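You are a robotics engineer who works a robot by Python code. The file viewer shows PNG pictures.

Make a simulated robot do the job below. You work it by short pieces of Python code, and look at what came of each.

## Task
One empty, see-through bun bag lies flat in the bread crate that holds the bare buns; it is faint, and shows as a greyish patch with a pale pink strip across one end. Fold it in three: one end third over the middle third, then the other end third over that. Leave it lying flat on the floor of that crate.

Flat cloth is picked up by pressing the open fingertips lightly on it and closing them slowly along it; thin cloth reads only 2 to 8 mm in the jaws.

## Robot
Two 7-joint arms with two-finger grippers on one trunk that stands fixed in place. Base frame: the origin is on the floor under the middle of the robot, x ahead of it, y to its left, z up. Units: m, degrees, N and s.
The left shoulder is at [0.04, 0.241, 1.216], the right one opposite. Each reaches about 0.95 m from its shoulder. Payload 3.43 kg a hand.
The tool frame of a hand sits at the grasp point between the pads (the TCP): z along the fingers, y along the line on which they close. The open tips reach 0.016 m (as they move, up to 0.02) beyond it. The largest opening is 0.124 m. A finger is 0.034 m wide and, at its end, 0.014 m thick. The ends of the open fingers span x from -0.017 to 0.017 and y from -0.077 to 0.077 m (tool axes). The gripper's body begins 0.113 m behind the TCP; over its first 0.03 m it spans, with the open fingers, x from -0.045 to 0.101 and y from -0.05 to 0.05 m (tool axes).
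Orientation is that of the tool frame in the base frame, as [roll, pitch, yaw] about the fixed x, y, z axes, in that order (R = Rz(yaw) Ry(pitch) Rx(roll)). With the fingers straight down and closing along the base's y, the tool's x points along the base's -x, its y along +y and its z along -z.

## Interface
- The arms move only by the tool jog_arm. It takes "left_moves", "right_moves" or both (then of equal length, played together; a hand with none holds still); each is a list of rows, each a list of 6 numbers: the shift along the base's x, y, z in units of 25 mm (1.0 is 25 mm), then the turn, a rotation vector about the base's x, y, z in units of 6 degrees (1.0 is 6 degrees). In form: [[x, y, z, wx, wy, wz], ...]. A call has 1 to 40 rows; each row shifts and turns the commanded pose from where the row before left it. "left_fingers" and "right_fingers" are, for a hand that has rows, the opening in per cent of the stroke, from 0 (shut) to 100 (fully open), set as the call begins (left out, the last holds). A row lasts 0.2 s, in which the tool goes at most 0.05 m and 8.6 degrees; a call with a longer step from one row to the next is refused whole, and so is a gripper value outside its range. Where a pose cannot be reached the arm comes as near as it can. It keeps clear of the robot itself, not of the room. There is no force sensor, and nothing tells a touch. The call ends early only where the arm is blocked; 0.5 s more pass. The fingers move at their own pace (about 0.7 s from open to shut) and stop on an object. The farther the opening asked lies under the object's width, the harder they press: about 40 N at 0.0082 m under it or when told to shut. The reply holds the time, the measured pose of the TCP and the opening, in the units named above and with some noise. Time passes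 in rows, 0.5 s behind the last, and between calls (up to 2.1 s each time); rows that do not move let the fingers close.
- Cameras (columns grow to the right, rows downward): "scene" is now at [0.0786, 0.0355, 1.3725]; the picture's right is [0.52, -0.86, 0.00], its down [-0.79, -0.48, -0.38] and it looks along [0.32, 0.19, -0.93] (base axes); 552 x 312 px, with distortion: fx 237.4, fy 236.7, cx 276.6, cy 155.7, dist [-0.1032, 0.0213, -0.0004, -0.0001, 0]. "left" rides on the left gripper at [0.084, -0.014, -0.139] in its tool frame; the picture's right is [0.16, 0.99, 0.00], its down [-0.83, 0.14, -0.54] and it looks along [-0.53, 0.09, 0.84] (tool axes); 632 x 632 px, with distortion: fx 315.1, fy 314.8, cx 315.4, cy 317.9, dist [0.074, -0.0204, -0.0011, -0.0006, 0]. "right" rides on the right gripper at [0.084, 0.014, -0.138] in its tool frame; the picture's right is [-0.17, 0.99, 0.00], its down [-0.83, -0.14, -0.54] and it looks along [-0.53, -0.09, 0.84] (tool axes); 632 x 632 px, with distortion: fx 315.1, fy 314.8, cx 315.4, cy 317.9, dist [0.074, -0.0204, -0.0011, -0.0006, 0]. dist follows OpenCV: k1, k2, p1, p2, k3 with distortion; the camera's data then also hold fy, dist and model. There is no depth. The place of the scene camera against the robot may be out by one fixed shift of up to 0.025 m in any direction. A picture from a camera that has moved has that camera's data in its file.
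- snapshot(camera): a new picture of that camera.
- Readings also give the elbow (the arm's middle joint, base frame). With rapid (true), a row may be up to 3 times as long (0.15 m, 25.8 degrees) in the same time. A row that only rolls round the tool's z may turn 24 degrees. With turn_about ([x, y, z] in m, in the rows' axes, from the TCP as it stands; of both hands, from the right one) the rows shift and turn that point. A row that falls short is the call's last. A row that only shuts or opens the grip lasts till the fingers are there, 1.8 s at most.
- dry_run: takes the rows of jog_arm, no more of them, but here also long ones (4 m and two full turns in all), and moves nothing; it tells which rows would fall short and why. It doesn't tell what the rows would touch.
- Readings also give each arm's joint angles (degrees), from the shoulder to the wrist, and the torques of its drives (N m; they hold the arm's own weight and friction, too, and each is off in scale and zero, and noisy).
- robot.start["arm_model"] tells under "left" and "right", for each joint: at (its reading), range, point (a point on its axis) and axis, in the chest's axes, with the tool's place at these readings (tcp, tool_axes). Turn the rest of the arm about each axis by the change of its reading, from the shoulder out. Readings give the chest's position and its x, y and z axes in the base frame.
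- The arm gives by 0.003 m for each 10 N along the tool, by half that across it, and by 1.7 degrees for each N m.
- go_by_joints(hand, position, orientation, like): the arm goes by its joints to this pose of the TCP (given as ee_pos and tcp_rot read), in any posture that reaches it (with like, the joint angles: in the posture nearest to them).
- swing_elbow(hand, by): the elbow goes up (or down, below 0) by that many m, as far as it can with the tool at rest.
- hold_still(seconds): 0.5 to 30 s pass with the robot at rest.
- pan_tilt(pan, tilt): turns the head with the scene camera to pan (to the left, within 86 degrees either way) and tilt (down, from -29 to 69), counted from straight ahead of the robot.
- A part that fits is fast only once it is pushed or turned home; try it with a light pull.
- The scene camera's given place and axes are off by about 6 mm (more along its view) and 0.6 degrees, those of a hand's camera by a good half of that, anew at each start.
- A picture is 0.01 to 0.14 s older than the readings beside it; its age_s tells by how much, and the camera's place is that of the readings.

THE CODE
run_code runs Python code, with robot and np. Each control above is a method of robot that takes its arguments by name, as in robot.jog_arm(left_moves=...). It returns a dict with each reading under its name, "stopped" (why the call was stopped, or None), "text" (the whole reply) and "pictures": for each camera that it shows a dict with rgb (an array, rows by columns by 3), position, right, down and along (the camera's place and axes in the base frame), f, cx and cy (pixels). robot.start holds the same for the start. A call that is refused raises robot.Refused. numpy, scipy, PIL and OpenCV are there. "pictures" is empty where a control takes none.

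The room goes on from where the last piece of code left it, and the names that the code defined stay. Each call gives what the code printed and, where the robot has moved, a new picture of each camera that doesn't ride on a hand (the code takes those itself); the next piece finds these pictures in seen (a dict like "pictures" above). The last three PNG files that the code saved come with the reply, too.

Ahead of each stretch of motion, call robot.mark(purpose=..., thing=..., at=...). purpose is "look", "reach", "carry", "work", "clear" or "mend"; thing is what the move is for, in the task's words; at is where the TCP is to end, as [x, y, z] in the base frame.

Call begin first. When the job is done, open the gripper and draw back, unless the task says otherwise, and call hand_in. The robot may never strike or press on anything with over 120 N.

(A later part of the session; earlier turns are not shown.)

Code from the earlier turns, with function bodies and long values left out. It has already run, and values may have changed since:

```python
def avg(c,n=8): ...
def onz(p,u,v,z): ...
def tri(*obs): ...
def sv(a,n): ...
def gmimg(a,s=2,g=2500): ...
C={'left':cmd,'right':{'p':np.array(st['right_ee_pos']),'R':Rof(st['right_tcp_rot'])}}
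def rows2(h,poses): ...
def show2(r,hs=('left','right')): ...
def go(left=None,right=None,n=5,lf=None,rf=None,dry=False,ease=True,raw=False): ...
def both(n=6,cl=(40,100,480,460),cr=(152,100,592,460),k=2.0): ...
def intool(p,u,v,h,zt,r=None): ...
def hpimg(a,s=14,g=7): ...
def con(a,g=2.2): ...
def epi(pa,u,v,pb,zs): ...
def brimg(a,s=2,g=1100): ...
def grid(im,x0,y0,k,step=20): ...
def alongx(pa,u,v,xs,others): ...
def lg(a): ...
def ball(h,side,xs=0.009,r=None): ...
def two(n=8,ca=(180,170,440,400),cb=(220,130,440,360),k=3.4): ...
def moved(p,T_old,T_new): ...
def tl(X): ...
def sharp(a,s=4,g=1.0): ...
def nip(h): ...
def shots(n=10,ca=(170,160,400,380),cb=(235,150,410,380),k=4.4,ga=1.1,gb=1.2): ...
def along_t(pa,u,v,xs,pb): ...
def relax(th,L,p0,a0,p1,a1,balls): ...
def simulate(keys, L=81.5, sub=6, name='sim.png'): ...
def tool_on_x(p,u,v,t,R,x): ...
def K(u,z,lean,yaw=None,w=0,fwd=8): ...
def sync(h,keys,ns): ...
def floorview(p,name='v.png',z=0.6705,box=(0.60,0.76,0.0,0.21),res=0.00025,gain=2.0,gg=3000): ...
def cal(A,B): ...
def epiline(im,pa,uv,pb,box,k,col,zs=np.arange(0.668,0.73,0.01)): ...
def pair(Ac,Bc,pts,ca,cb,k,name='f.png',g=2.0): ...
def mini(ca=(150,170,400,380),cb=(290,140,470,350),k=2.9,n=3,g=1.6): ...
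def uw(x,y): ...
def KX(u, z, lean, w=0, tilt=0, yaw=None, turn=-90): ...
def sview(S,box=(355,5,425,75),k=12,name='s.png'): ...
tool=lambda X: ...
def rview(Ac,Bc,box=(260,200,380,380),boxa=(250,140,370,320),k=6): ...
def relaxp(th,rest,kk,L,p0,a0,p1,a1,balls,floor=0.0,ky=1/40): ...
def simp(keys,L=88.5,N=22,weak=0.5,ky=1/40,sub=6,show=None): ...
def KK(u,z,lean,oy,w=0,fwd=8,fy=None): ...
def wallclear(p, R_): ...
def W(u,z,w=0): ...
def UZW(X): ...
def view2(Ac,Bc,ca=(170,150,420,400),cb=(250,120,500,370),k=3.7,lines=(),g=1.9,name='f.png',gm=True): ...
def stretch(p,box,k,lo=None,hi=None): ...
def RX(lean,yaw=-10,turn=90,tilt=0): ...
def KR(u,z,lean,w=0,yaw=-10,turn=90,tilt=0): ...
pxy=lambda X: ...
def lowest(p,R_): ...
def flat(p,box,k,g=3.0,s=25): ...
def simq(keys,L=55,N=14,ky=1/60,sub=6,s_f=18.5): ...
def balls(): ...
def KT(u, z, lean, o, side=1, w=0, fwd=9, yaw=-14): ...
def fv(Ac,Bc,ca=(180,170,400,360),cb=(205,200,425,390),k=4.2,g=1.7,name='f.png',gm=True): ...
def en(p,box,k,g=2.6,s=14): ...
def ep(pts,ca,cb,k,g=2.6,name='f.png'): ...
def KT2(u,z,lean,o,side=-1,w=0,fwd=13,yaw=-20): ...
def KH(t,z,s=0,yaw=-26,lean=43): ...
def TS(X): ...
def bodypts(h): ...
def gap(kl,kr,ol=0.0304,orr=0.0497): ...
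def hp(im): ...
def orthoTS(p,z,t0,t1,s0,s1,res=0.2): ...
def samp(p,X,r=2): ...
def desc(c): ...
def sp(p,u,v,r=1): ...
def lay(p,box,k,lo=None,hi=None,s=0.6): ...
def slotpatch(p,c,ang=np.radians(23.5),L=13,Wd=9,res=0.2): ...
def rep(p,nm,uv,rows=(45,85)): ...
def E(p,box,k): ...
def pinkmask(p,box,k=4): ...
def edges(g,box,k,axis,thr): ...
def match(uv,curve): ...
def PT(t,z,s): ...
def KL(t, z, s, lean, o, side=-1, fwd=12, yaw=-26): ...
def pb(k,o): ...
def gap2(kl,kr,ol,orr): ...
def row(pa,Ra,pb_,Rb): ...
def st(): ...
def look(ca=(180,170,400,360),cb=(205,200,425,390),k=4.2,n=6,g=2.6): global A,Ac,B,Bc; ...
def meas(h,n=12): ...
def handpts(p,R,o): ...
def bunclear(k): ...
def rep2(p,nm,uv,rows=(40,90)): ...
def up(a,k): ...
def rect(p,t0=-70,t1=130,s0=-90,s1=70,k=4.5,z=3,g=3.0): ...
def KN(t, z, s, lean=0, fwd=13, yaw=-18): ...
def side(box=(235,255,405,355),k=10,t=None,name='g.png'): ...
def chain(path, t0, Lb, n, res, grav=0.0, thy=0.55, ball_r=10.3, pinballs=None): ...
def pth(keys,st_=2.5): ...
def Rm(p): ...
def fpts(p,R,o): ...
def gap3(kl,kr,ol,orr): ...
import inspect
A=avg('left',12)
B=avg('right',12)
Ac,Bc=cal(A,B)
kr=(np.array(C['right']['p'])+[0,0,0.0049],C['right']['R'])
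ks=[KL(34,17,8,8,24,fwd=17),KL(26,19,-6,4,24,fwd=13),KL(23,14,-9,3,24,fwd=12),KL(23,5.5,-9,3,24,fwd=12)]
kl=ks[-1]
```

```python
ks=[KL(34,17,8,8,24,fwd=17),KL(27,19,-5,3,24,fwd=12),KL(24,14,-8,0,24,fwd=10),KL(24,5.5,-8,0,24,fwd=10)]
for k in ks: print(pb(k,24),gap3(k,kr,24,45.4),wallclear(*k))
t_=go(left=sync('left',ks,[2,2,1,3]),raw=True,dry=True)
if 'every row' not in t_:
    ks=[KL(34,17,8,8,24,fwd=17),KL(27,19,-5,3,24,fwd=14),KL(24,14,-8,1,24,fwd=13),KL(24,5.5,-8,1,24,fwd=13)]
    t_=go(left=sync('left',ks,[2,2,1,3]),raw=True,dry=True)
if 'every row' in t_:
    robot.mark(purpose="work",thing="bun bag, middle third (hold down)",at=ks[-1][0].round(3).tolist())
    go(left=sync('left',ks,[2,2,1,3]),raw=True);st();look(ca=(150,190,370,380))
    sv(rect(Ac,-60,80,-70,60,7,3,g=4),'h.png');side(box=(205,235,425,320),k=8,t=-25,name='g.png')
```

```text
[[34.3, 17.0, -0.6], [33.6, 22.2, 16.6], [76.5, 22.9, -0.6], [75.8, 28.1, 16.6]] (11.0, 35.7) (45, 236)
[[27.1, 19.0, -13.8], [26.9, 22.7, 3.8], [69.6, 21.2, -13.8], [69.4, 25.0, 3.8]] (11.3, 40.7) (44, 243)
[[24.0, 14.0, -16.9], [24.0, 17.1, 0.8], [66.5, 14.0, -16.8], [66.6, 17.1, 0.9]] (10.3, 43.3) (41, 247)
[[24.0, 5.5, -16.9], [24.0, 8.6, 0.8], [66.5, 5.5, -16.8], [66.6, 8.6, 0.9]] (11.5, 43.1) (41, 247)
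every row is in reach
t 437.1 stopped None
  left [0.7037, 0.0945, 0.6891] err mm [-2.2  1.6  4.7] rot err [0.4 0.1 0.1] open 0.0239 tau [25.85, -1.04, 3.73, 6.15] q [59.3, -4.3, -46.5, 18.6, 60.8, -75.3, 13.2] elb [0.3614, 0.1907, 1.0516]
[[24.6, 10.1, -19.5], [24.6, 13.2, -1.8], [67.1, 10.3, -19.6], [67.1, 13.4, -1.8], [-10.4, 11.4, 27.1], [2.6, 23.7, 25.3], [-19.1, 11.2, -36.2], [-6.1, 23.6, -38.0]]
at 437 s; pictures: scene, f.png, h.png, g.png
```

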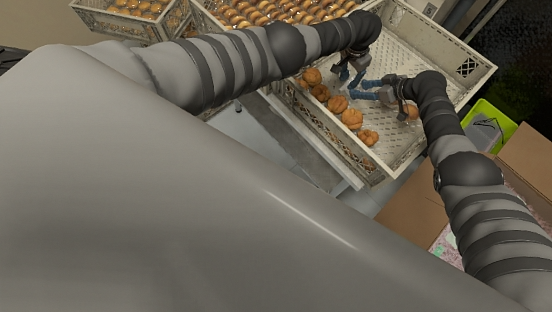

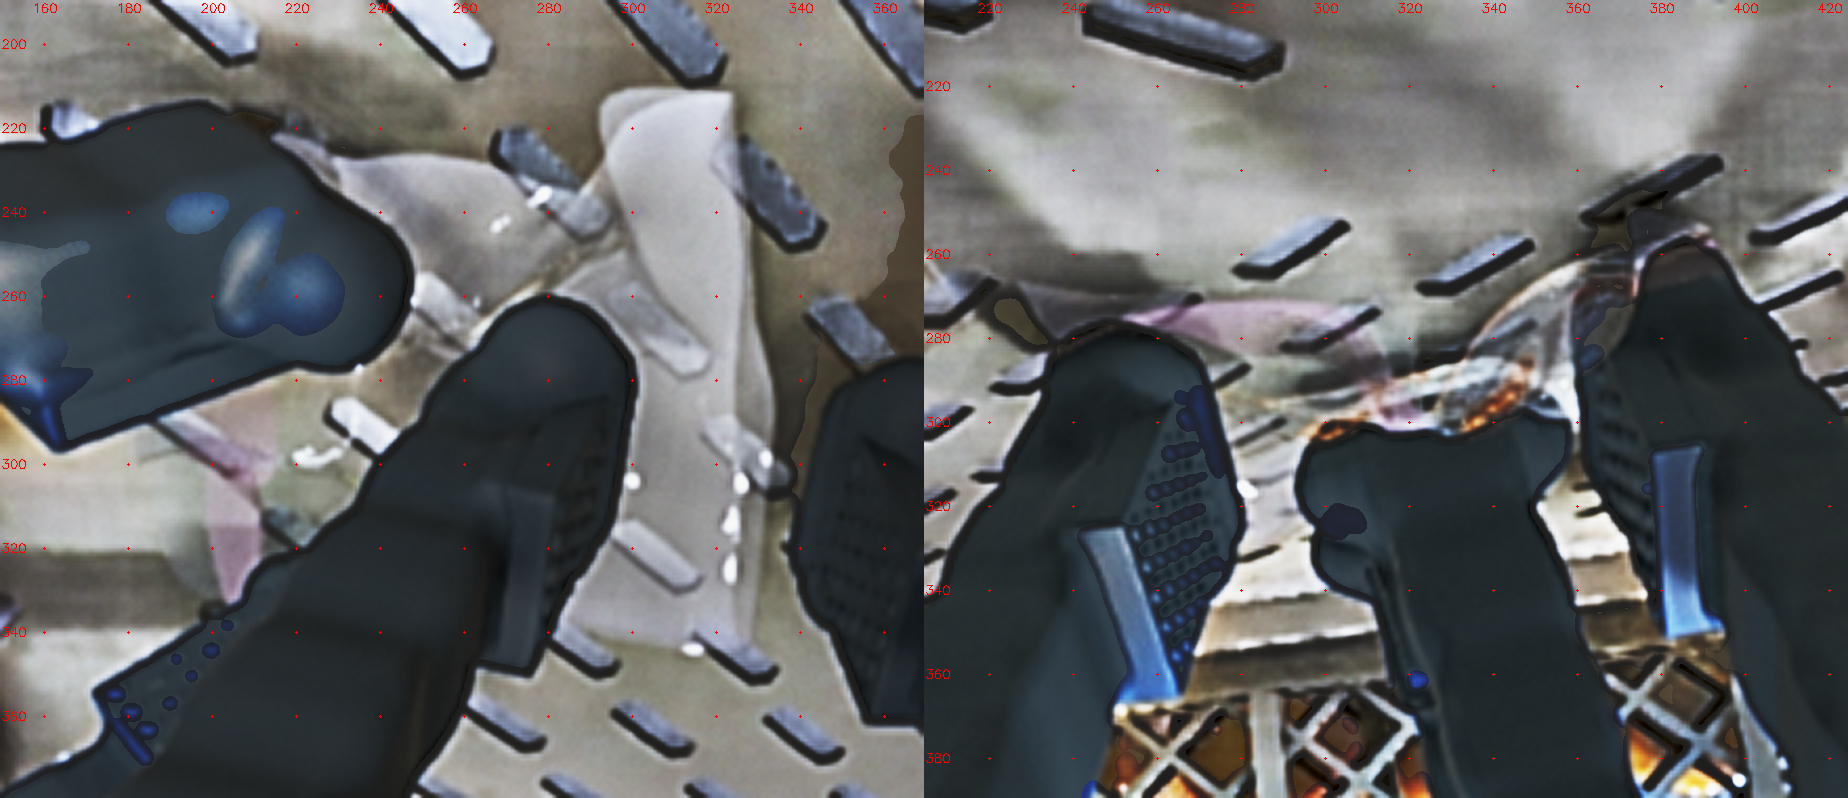

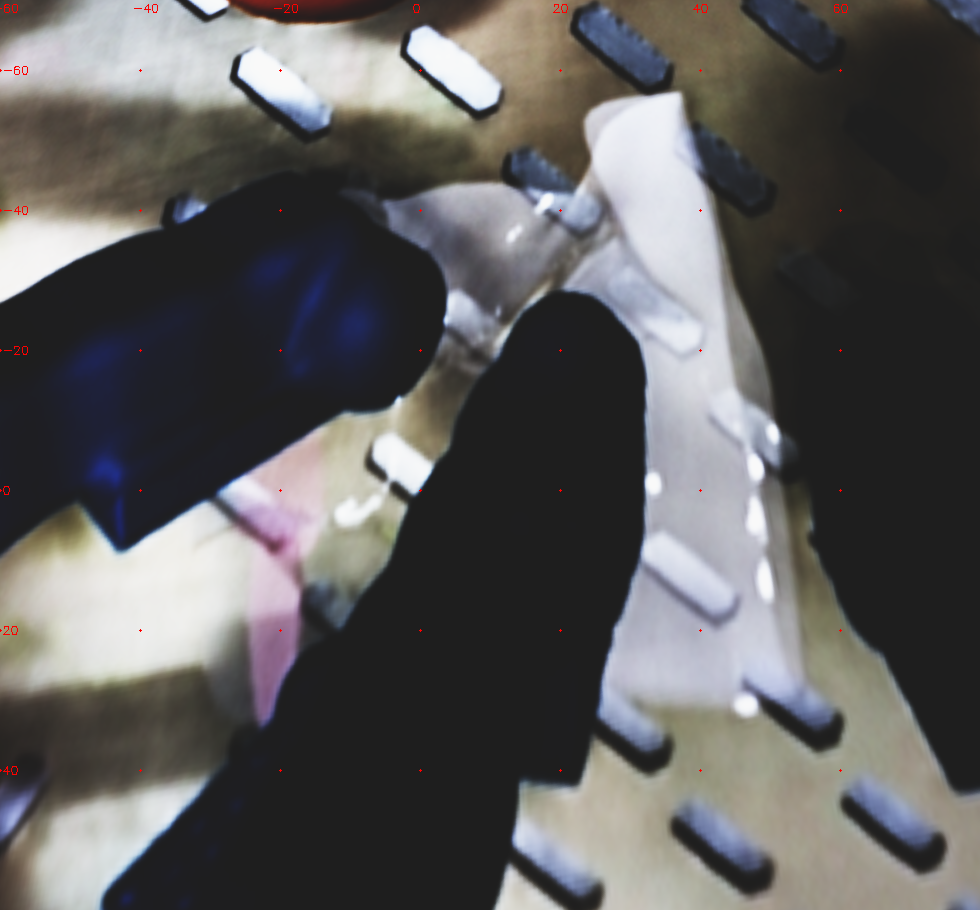

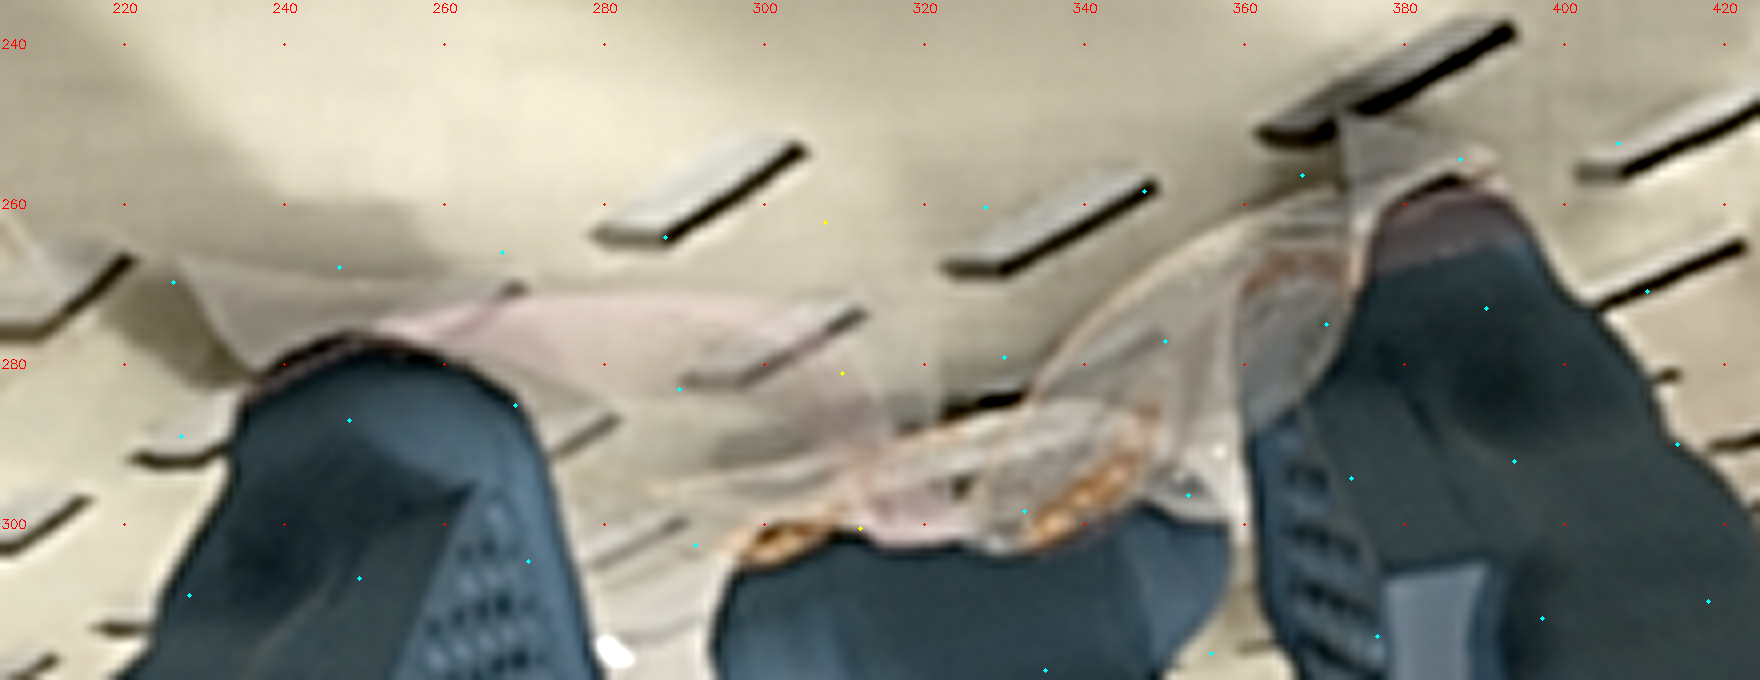

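```python
kl=(np.array(C['left']['p'])+[-0.0022,0.0016,0.0047],C['left']['R'])
ks=[KH(-8,24,s=-5.5,yaw=-18),KH(-14,32,s=-7,yaw=-22),KH(-19,33,s=-8,yaw=-26)]
for k in ks: print(pb(k,45),gap3(kl,k,24,45),bunclear(k))
t_=go(right=sync('right',ks,[3,2,2]),raw=True,dry=True)
if 'every row' in t_:
    robot.mark(purpose="reach",thing="bun bag, pink end third",at=ks[-1][0].round(3).tolist())
    go(right=sync('right',ks,[3,2,2]),raw=True);st();look(ca=(130,190,350,380),cb=(205,180,425,370))
    sv(rect(Ac,-60,80,-70,60,7,3,g=4),'h.png');side(box=(205,215,425,320),k=8,t=-25,name='g.png')
```

```text
[[-10.1, 17.9, 26.9], [3.0, 30.1, 25.0], [-18.9, 17.9, -36.0], [-5.9, 30.1, -37.9]] (11.9, 44.3) [36, 16]
[[-18.4, 25.9, 25.2], [-5.2, 38.1, 24.2], [-22.8, 25.9, -38.3], [-9.7, 38.1, -39.1]] (15.7, 51.4) [48, 29]
[[-25.6, 26.9, 23.8], [-12.4, 39.1, 23.8], [-25.5, 26.9, -39.8], [-12.4, 39.1, -39.8]] (18.7, 57.3) [54, 39]
every row is in reach
t 439.0 stopped None
  right [0.6767, 0.0303, 0.7103] err mm [0.3 1.4 2.2] rot err [ 0.2  0.  -0.1] open 0.0476 tau [21.69, -1.98, 3.64, 8.14] q [41.6, 3.8, -38.2, 48.6, 76.5, -60.7, -36.2] elb [0.3029, -0.244, 0.9573]
[[24.5, 10.1, -19.3], [24.6, 13.2, -1.6], [67.0, 10.3, -19.4], [67.0, 13.4, -1.6], [-24.2, 29.0, 24.8], [-11.1, 41.3, 24.8], [-24.2, 29.2, -41.5], [-11.1, 41.5, -41.4]]
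at 439 s; pictures: scene, f.png, h.png, g.png
```

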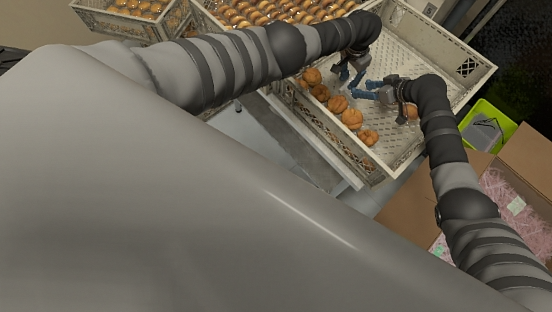

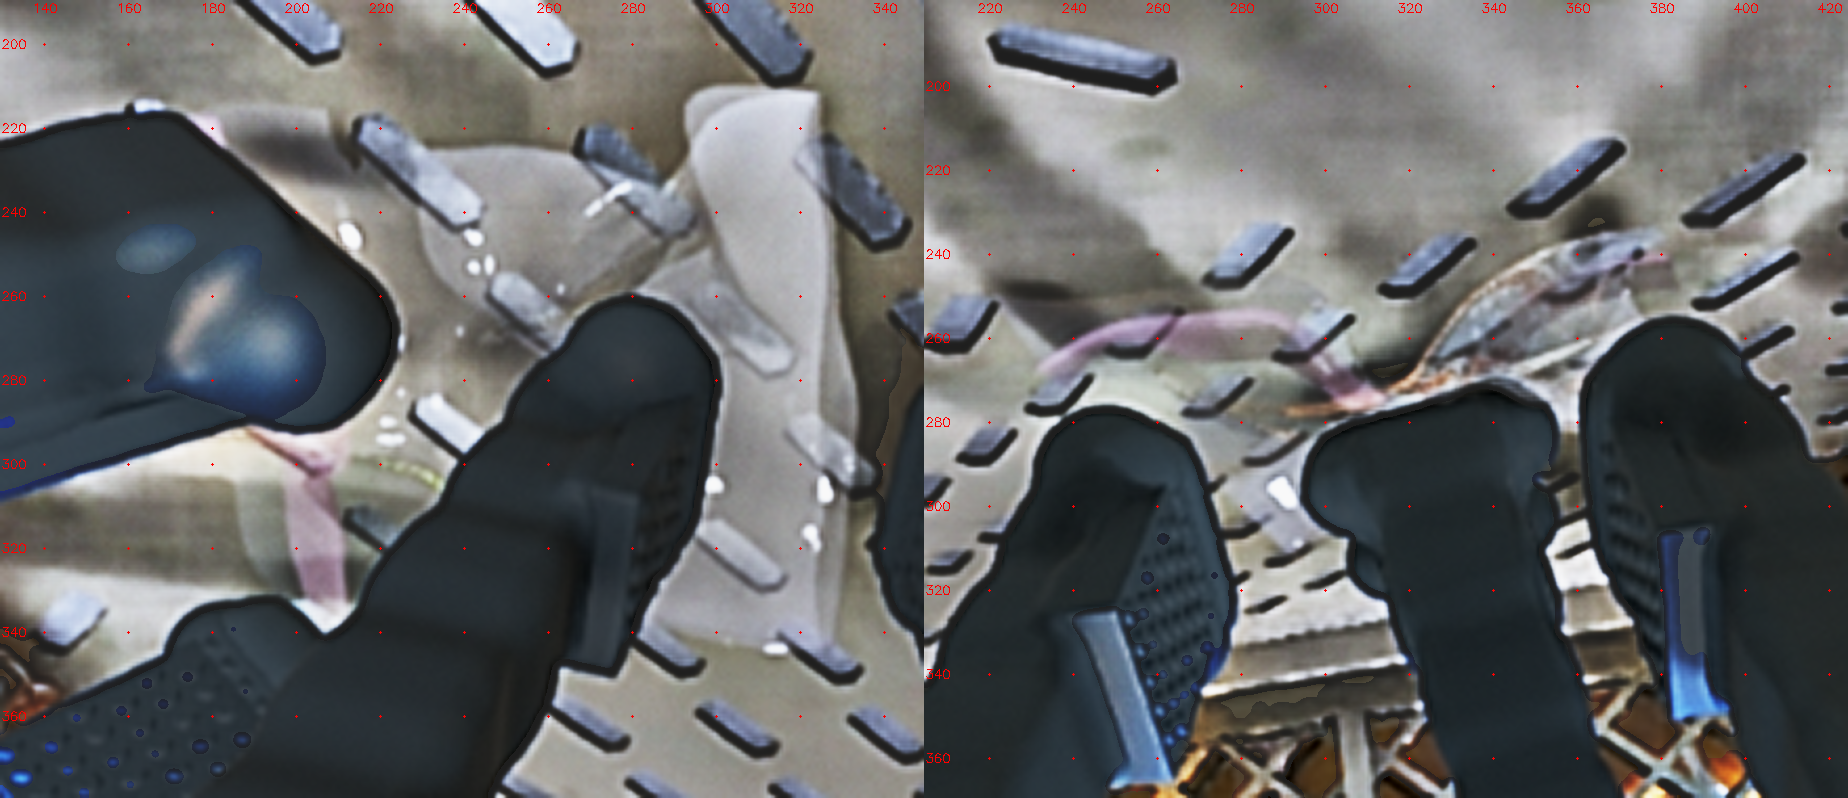

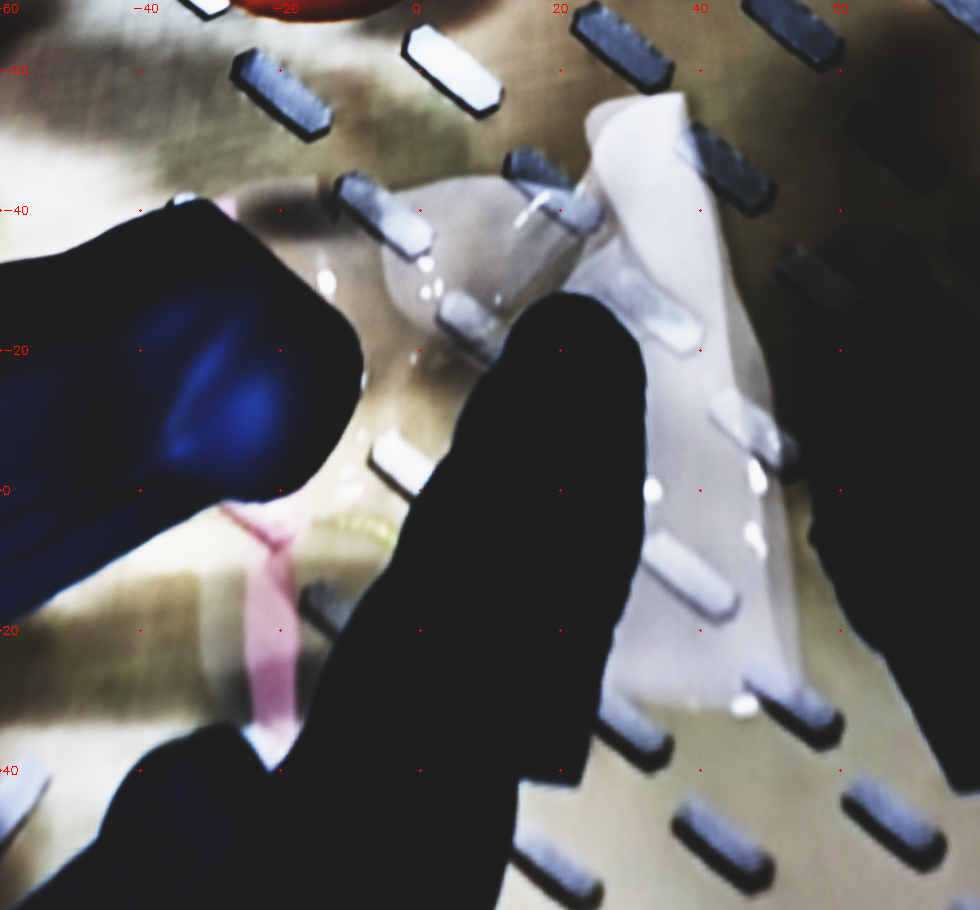

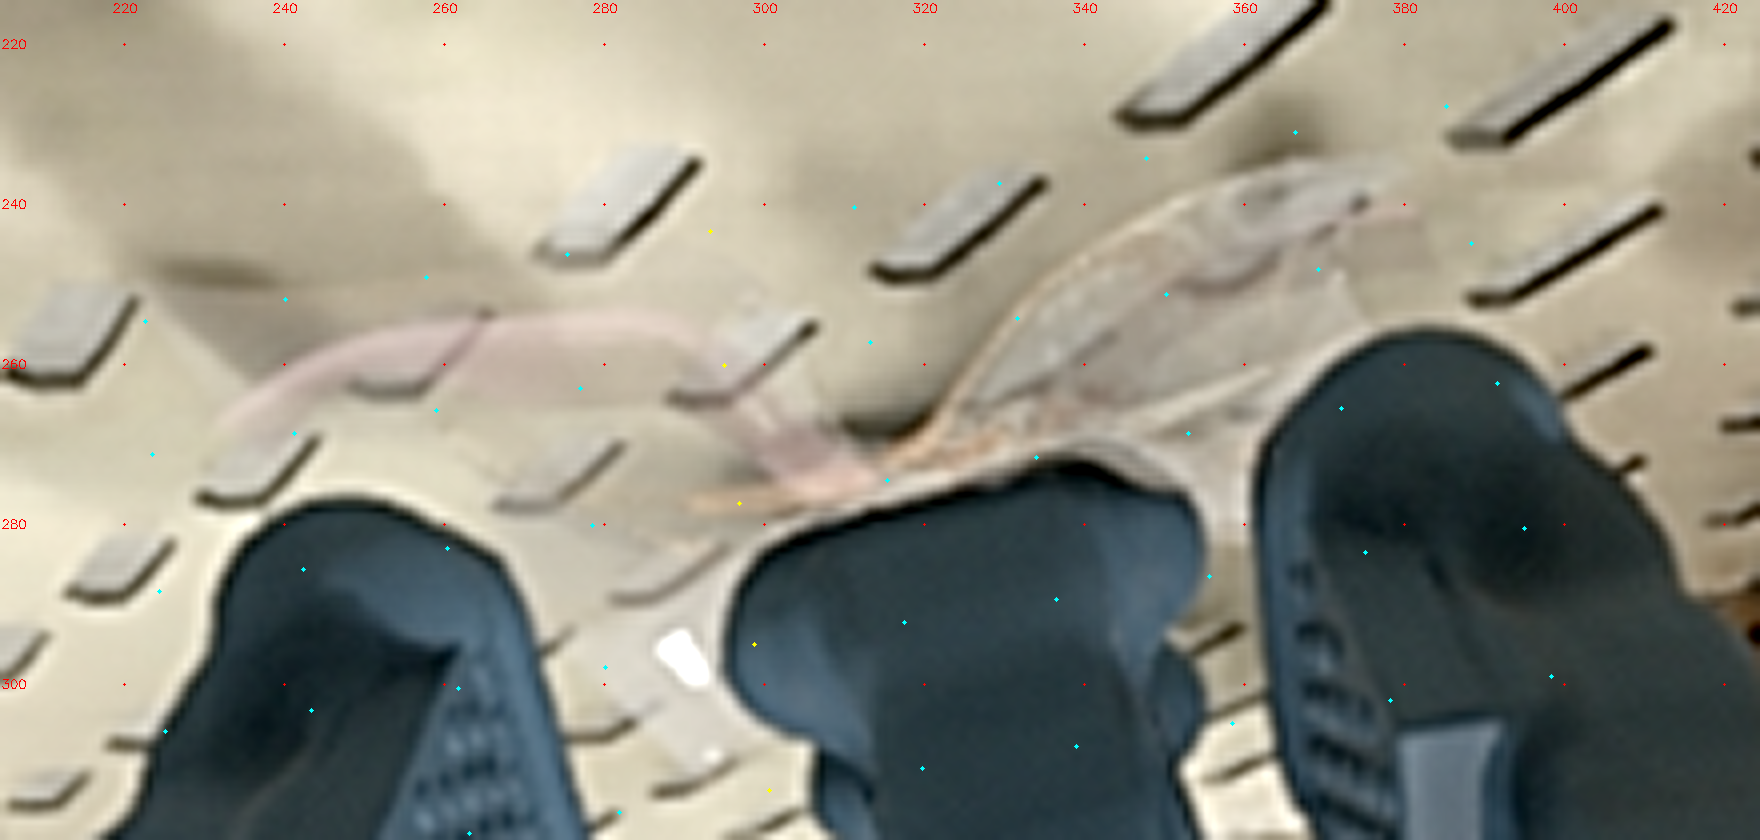

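```python
ks=[KH(-21,31,s=-9.5),KH(-22,25,s=-10),KH(-22,17,s=-10)]
for k in ks: print(pb(k,20),gap3(kl,k,24,20),bunclear(k))
t_=go(right=sync('right',ks,[2,2,3]),raw=True,dry=True)
if 'every row' in t_:
    robot.mark(purpose="reach",thing="bun bag, pink end third",at=ks[-1][0].round(3).tolist())
    go(right=sync('right',ks,[2,2,3]),raw=True,rf=16);st();look(ca=(130,190,350,380),cb=(205,180,425,370))
    sv(rect(Ac,-60,80,-70,60,7,3,g=4),'h.png');side(box=(205,215,425,320),k=8,t=-27,name='g.png')
```

```text
[[-27.6, 24.9, 9.8], [-14.4, 37.1, 9.8], [-27.6, 24.9, -28.8], [-14.4, 37.1, -28.8]] (19.5, 59.6) [54, 39]
[[-28.6, 18.9, 9.3], [-15.4, 31.1, 9.3], [-28.6, 18.9, -29.3], [-15.4, 31.1, -29.3]] (20.5, 60.7) [49, 37]
[[-28.6, 10.9, 9.3], [-15.4, 23.1, 9.3], [-28.6, 10.9, -29.3], [-15.4, 23.1, -29.3]] (20.5, 60.7) [42, 33]
every row is in reach
t 441.0 stopped None
  right [0.6735, 0.0273, 0.6937] err mm [0.2 0.2 1.6] rot err [ 0.1  0.  -0.1] open 0.0195 tau [21.92, -3.17, 3.56, 7.64] q [41.0, 3.2, -37.9, 46.4, 76.7, -58.9, -39.1] elb [0.2998, -0.244, 0.9523]
[[24.6, 10.1, -19.3], [24.7, 13.2, -1.6], [67.1, 10.3, -19.4], [67.1, 13.4, -1.6], [-28.3, 12.5, 9.2], [-15.2, 24.8, 9.2], [-28.2, 12.5, -29.0], [-15.1, 24.8, -28.9]]
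at 441 s; pictures: scene, f.png, h.png, g.png
```

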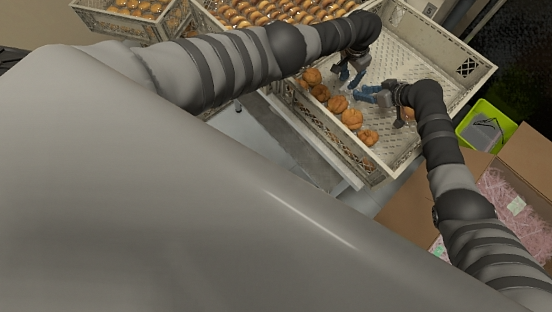

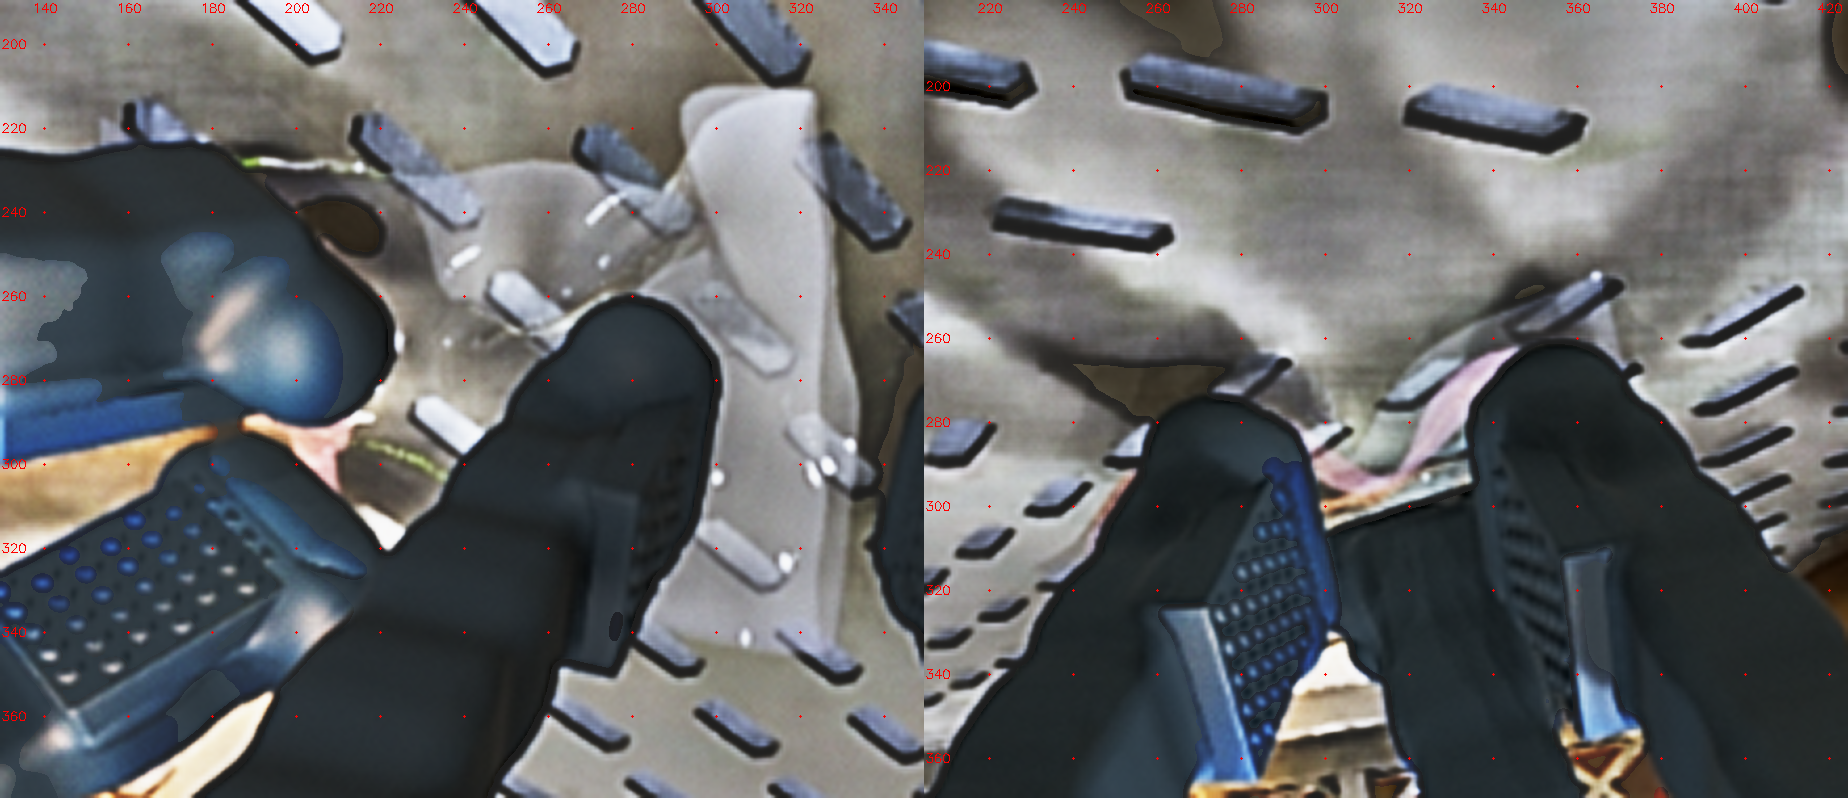

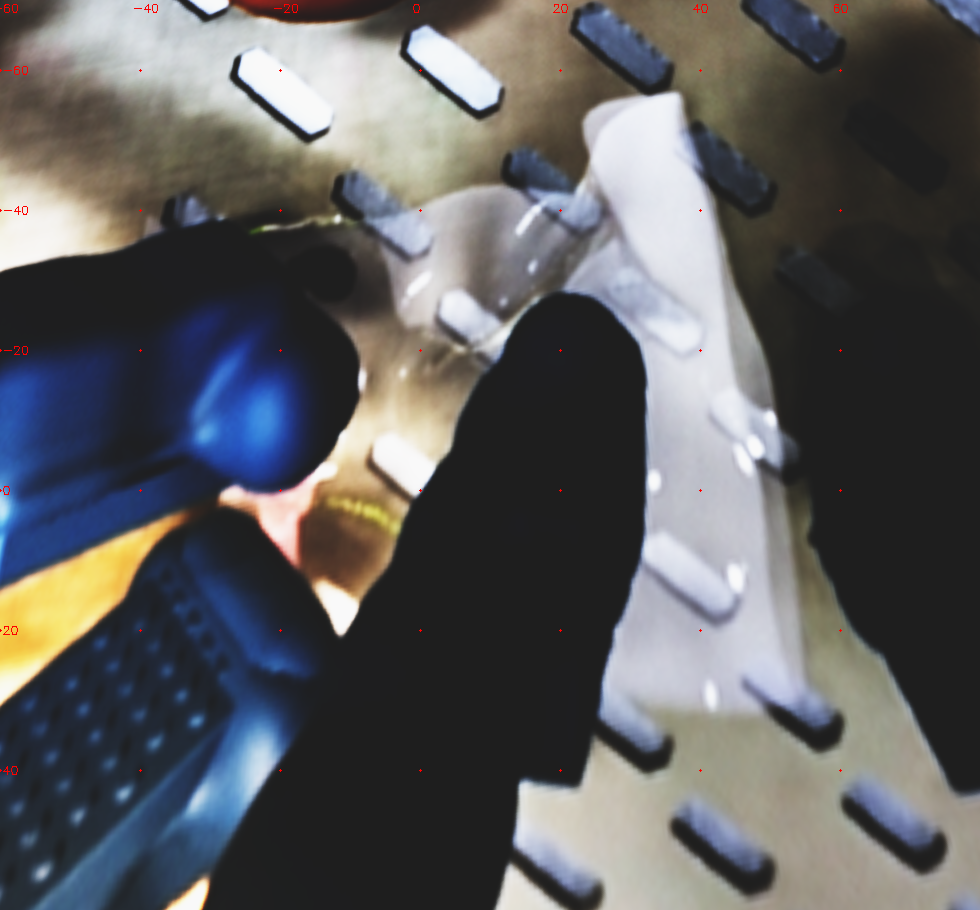

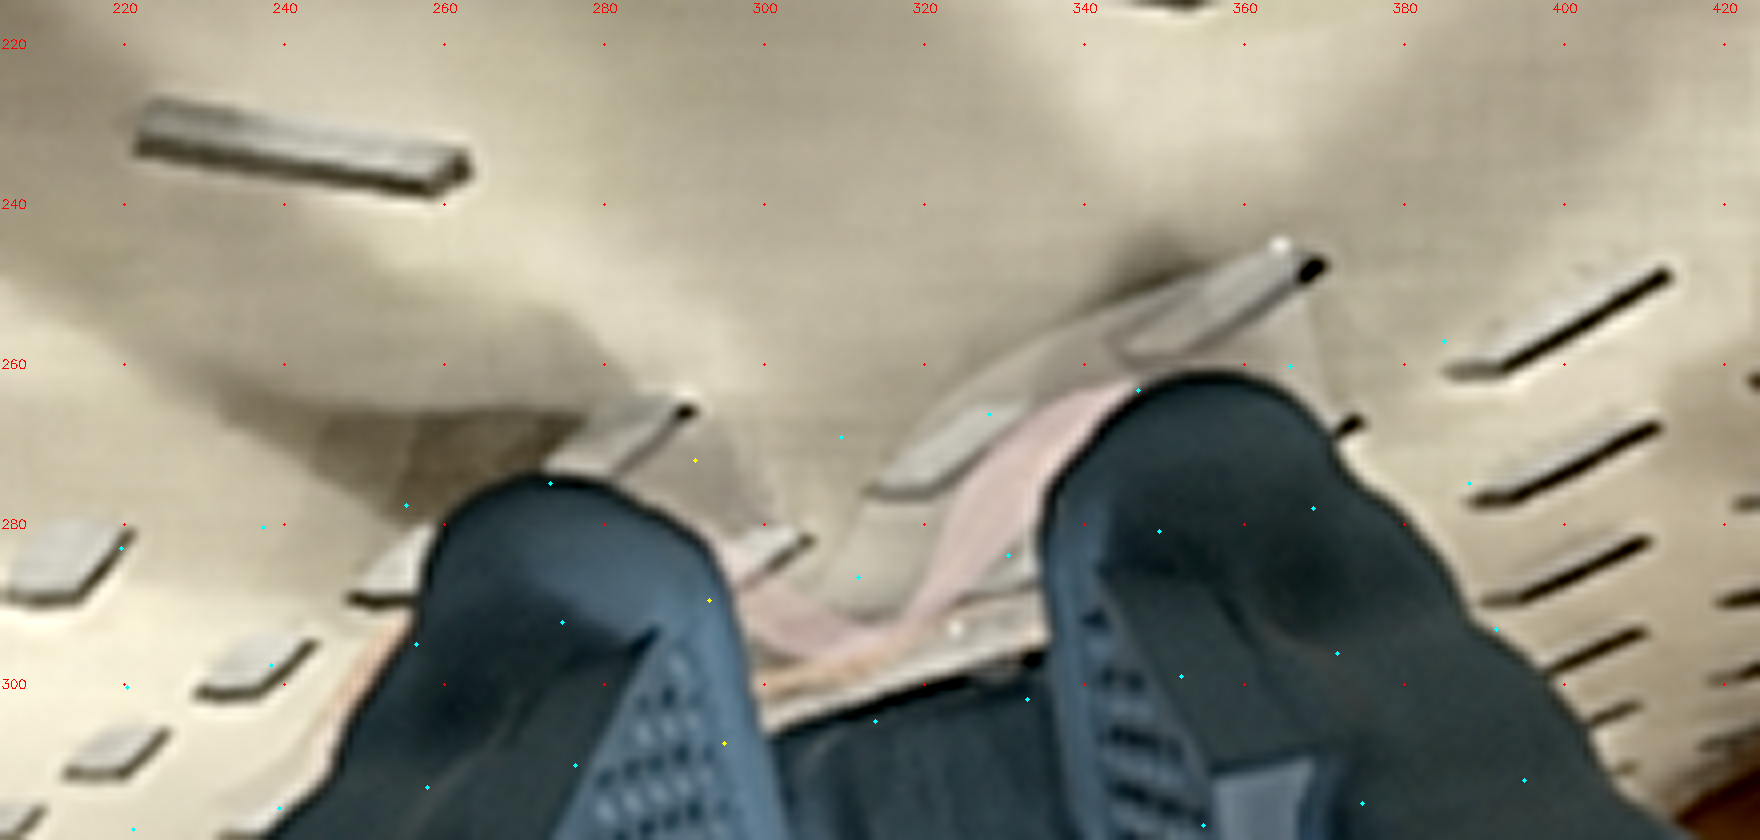

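```python
k=KH(-22,14,s=-10)
robot.mark(purpose="reach",thing="bun bag, pink end third",at=k[0].round(3).tolist())
go(right=sync('right',[k],[2]),raw=True)
go(rf=11,n=1);go(rf=6,n=1)
st();look(ca=(130,190,350,380),cb=(205,200,425,390))
sv(rect(Ac,-60,80,-70,60,7,3,g=4),'h.png');side(box=(205,235,425,340),k=8,t=-30,name='g.png')
```

```text
t 441.8 stopped None
  right [0.6734, 0.0274, 0.6913] err mm [0.1 0.3 2.2] rot err [ 0.1 -0.  -0.1] open 0.0195 tau [21.28, -2.85, 3.46, 6.79] q [41.1, 3.0, -37.7, 45.5, 76.9, -58.6, -40.1] elb [0.3012, -0.2416, 0.9532]
t 446.9 stopped None
  right [0.6736, 0.0283, 0.691] err mm [0.3 1.2 1.9] rot err [0.2 0.2 0. ] open 0.0123 tau [20.63, -2.16, 2.99, 7.05] q [41.1, 3.0, -37.7, 45.3, 76.9, -58.5, -40.2] elb [0.3012, -0.2416, 0.9532]
t 452.1 stopped None
  right [0.6736, 0.0283, 0.6911] err mm [0.3 1.2 2. ] rot err [0.2 0.2 0. ] open 0.0072 tau [21.73, -2.6, 3.63, 7.51] q [41.1, 3.0, -37.7, 45.4, 76.9, -58.5, -40.2] elb [0.3012, -0.2416, 0.9532]
[[24.6, 10.1, -19.2], [24.6, 13.2, -1.5], [67.1, 10.3, -19.3], [67.1, 13.4, -1.5], [-27.3, 9.8, 2.6], [-14.1, 22.1, 2.7], [-27.3, 9.9, -23.2], [-14.2, 22.2, -23.1]]
at 452 s; pictures: scene, f.png, h.png, g.png
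```

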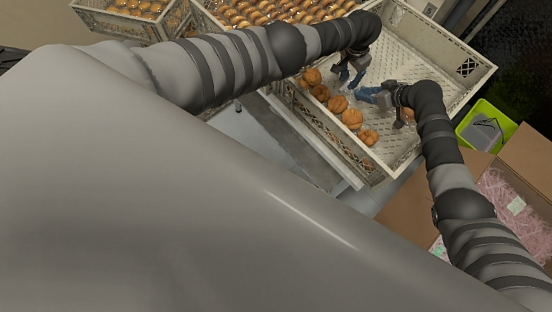

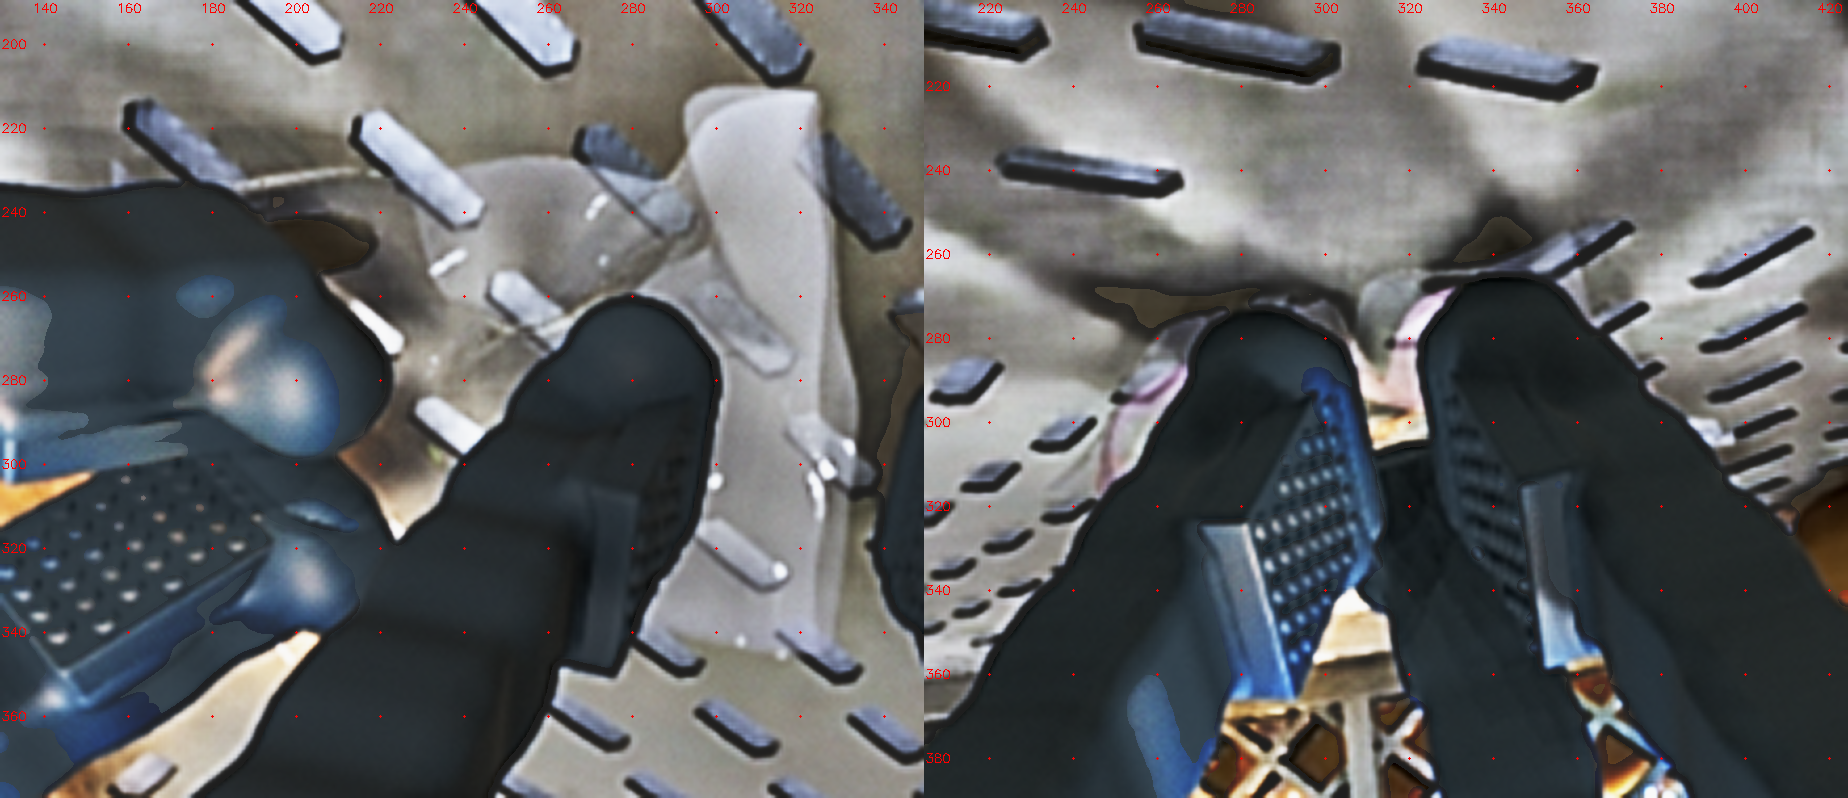

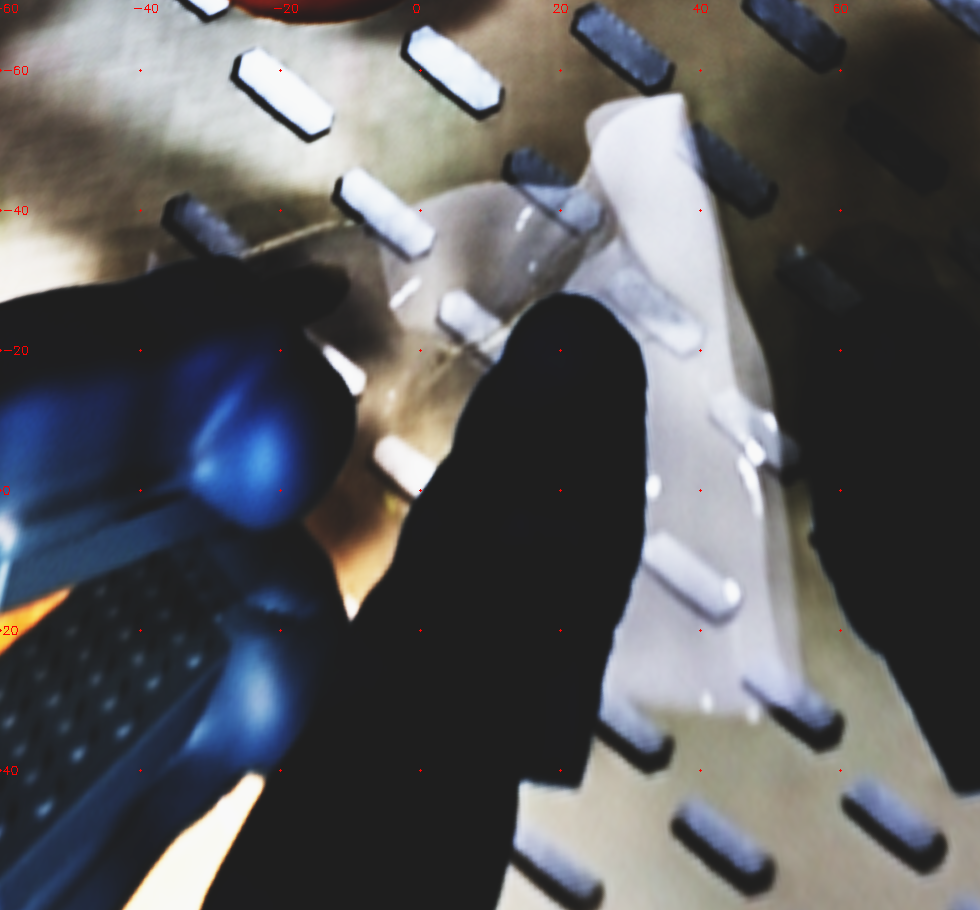

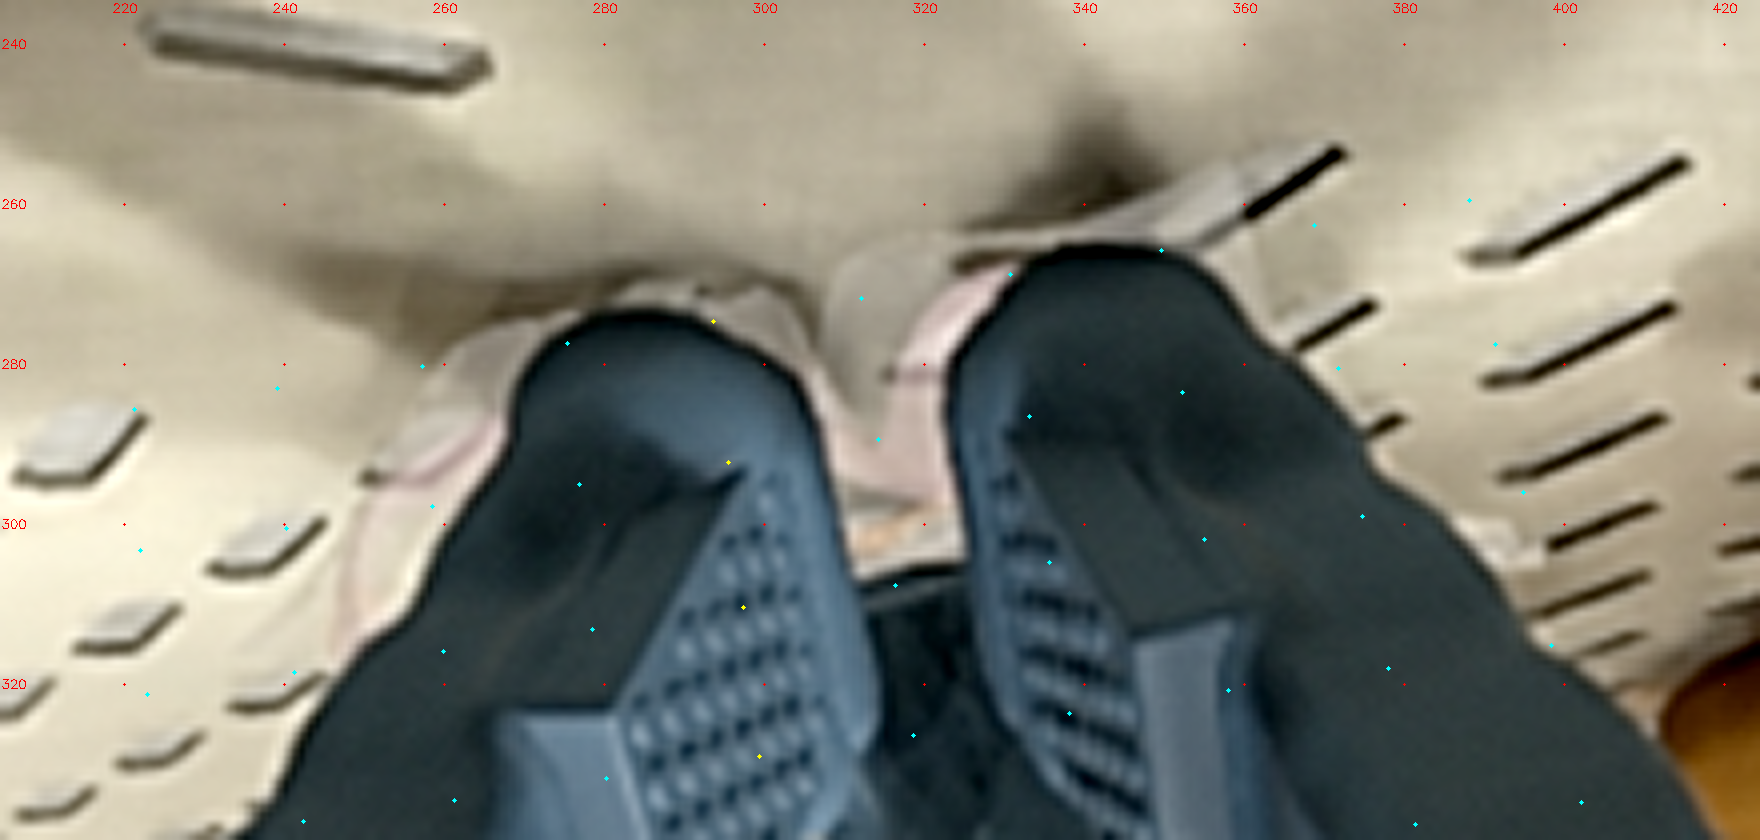

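```python
k=KH(-22.5,12,s=-10)
go(right=sync('right',[k],[2]),raw=True)
go(rf=0,n=1)
st();look(ca=(130,190,350,380),cb=(205,200,425,390))
sv(rect(Ac,-60,80,-70,60,7,3,g=4),'h.png');side(box=(205,235,425,340),k=8,t=-30,name='g.png')
```

```text
t 452.7 stopped None
  right [0.6737, 0.0284, 0.6905] err mm [0.7 1.7 3.4] rot err [ 0.2  0.  -0.1] open 0.0072 tau [20.51, -2.45, 3.08, 6.67] q [41.1, 2.9, -37.6, 45.1, 77.0, -58.4, -40.5] elb [0.2961, -0.2414, 0.9589]
t 453.5 stopped None
  right [0.6751, 0.028, 0.69] err mm [2.1 1.3 2.9] rot err [ 0.3 -0.  -0.1] open 0.0014 tau [20.37, -2.23, 3.06, 6.46] q [41.1, 2.8, -37.5, 44.8, 77.1, -58.2, -40.9] elb [0.2994, -0.2423, 0.9579]
[[24.5, 10.1, -19.3], [24.6, 13.2, -1.6], [67.0, 10.3, -19.4], [67.0, 13.4, -1.6], [-26.9, 8.8, 1.2], [-13.8, 21.1, 1.3], [-26.9, 8.8, -18.8], [-13.8, 21.1, -18.7]]
at 454 s; pictures: scene, f.png, h.png, g.png
```

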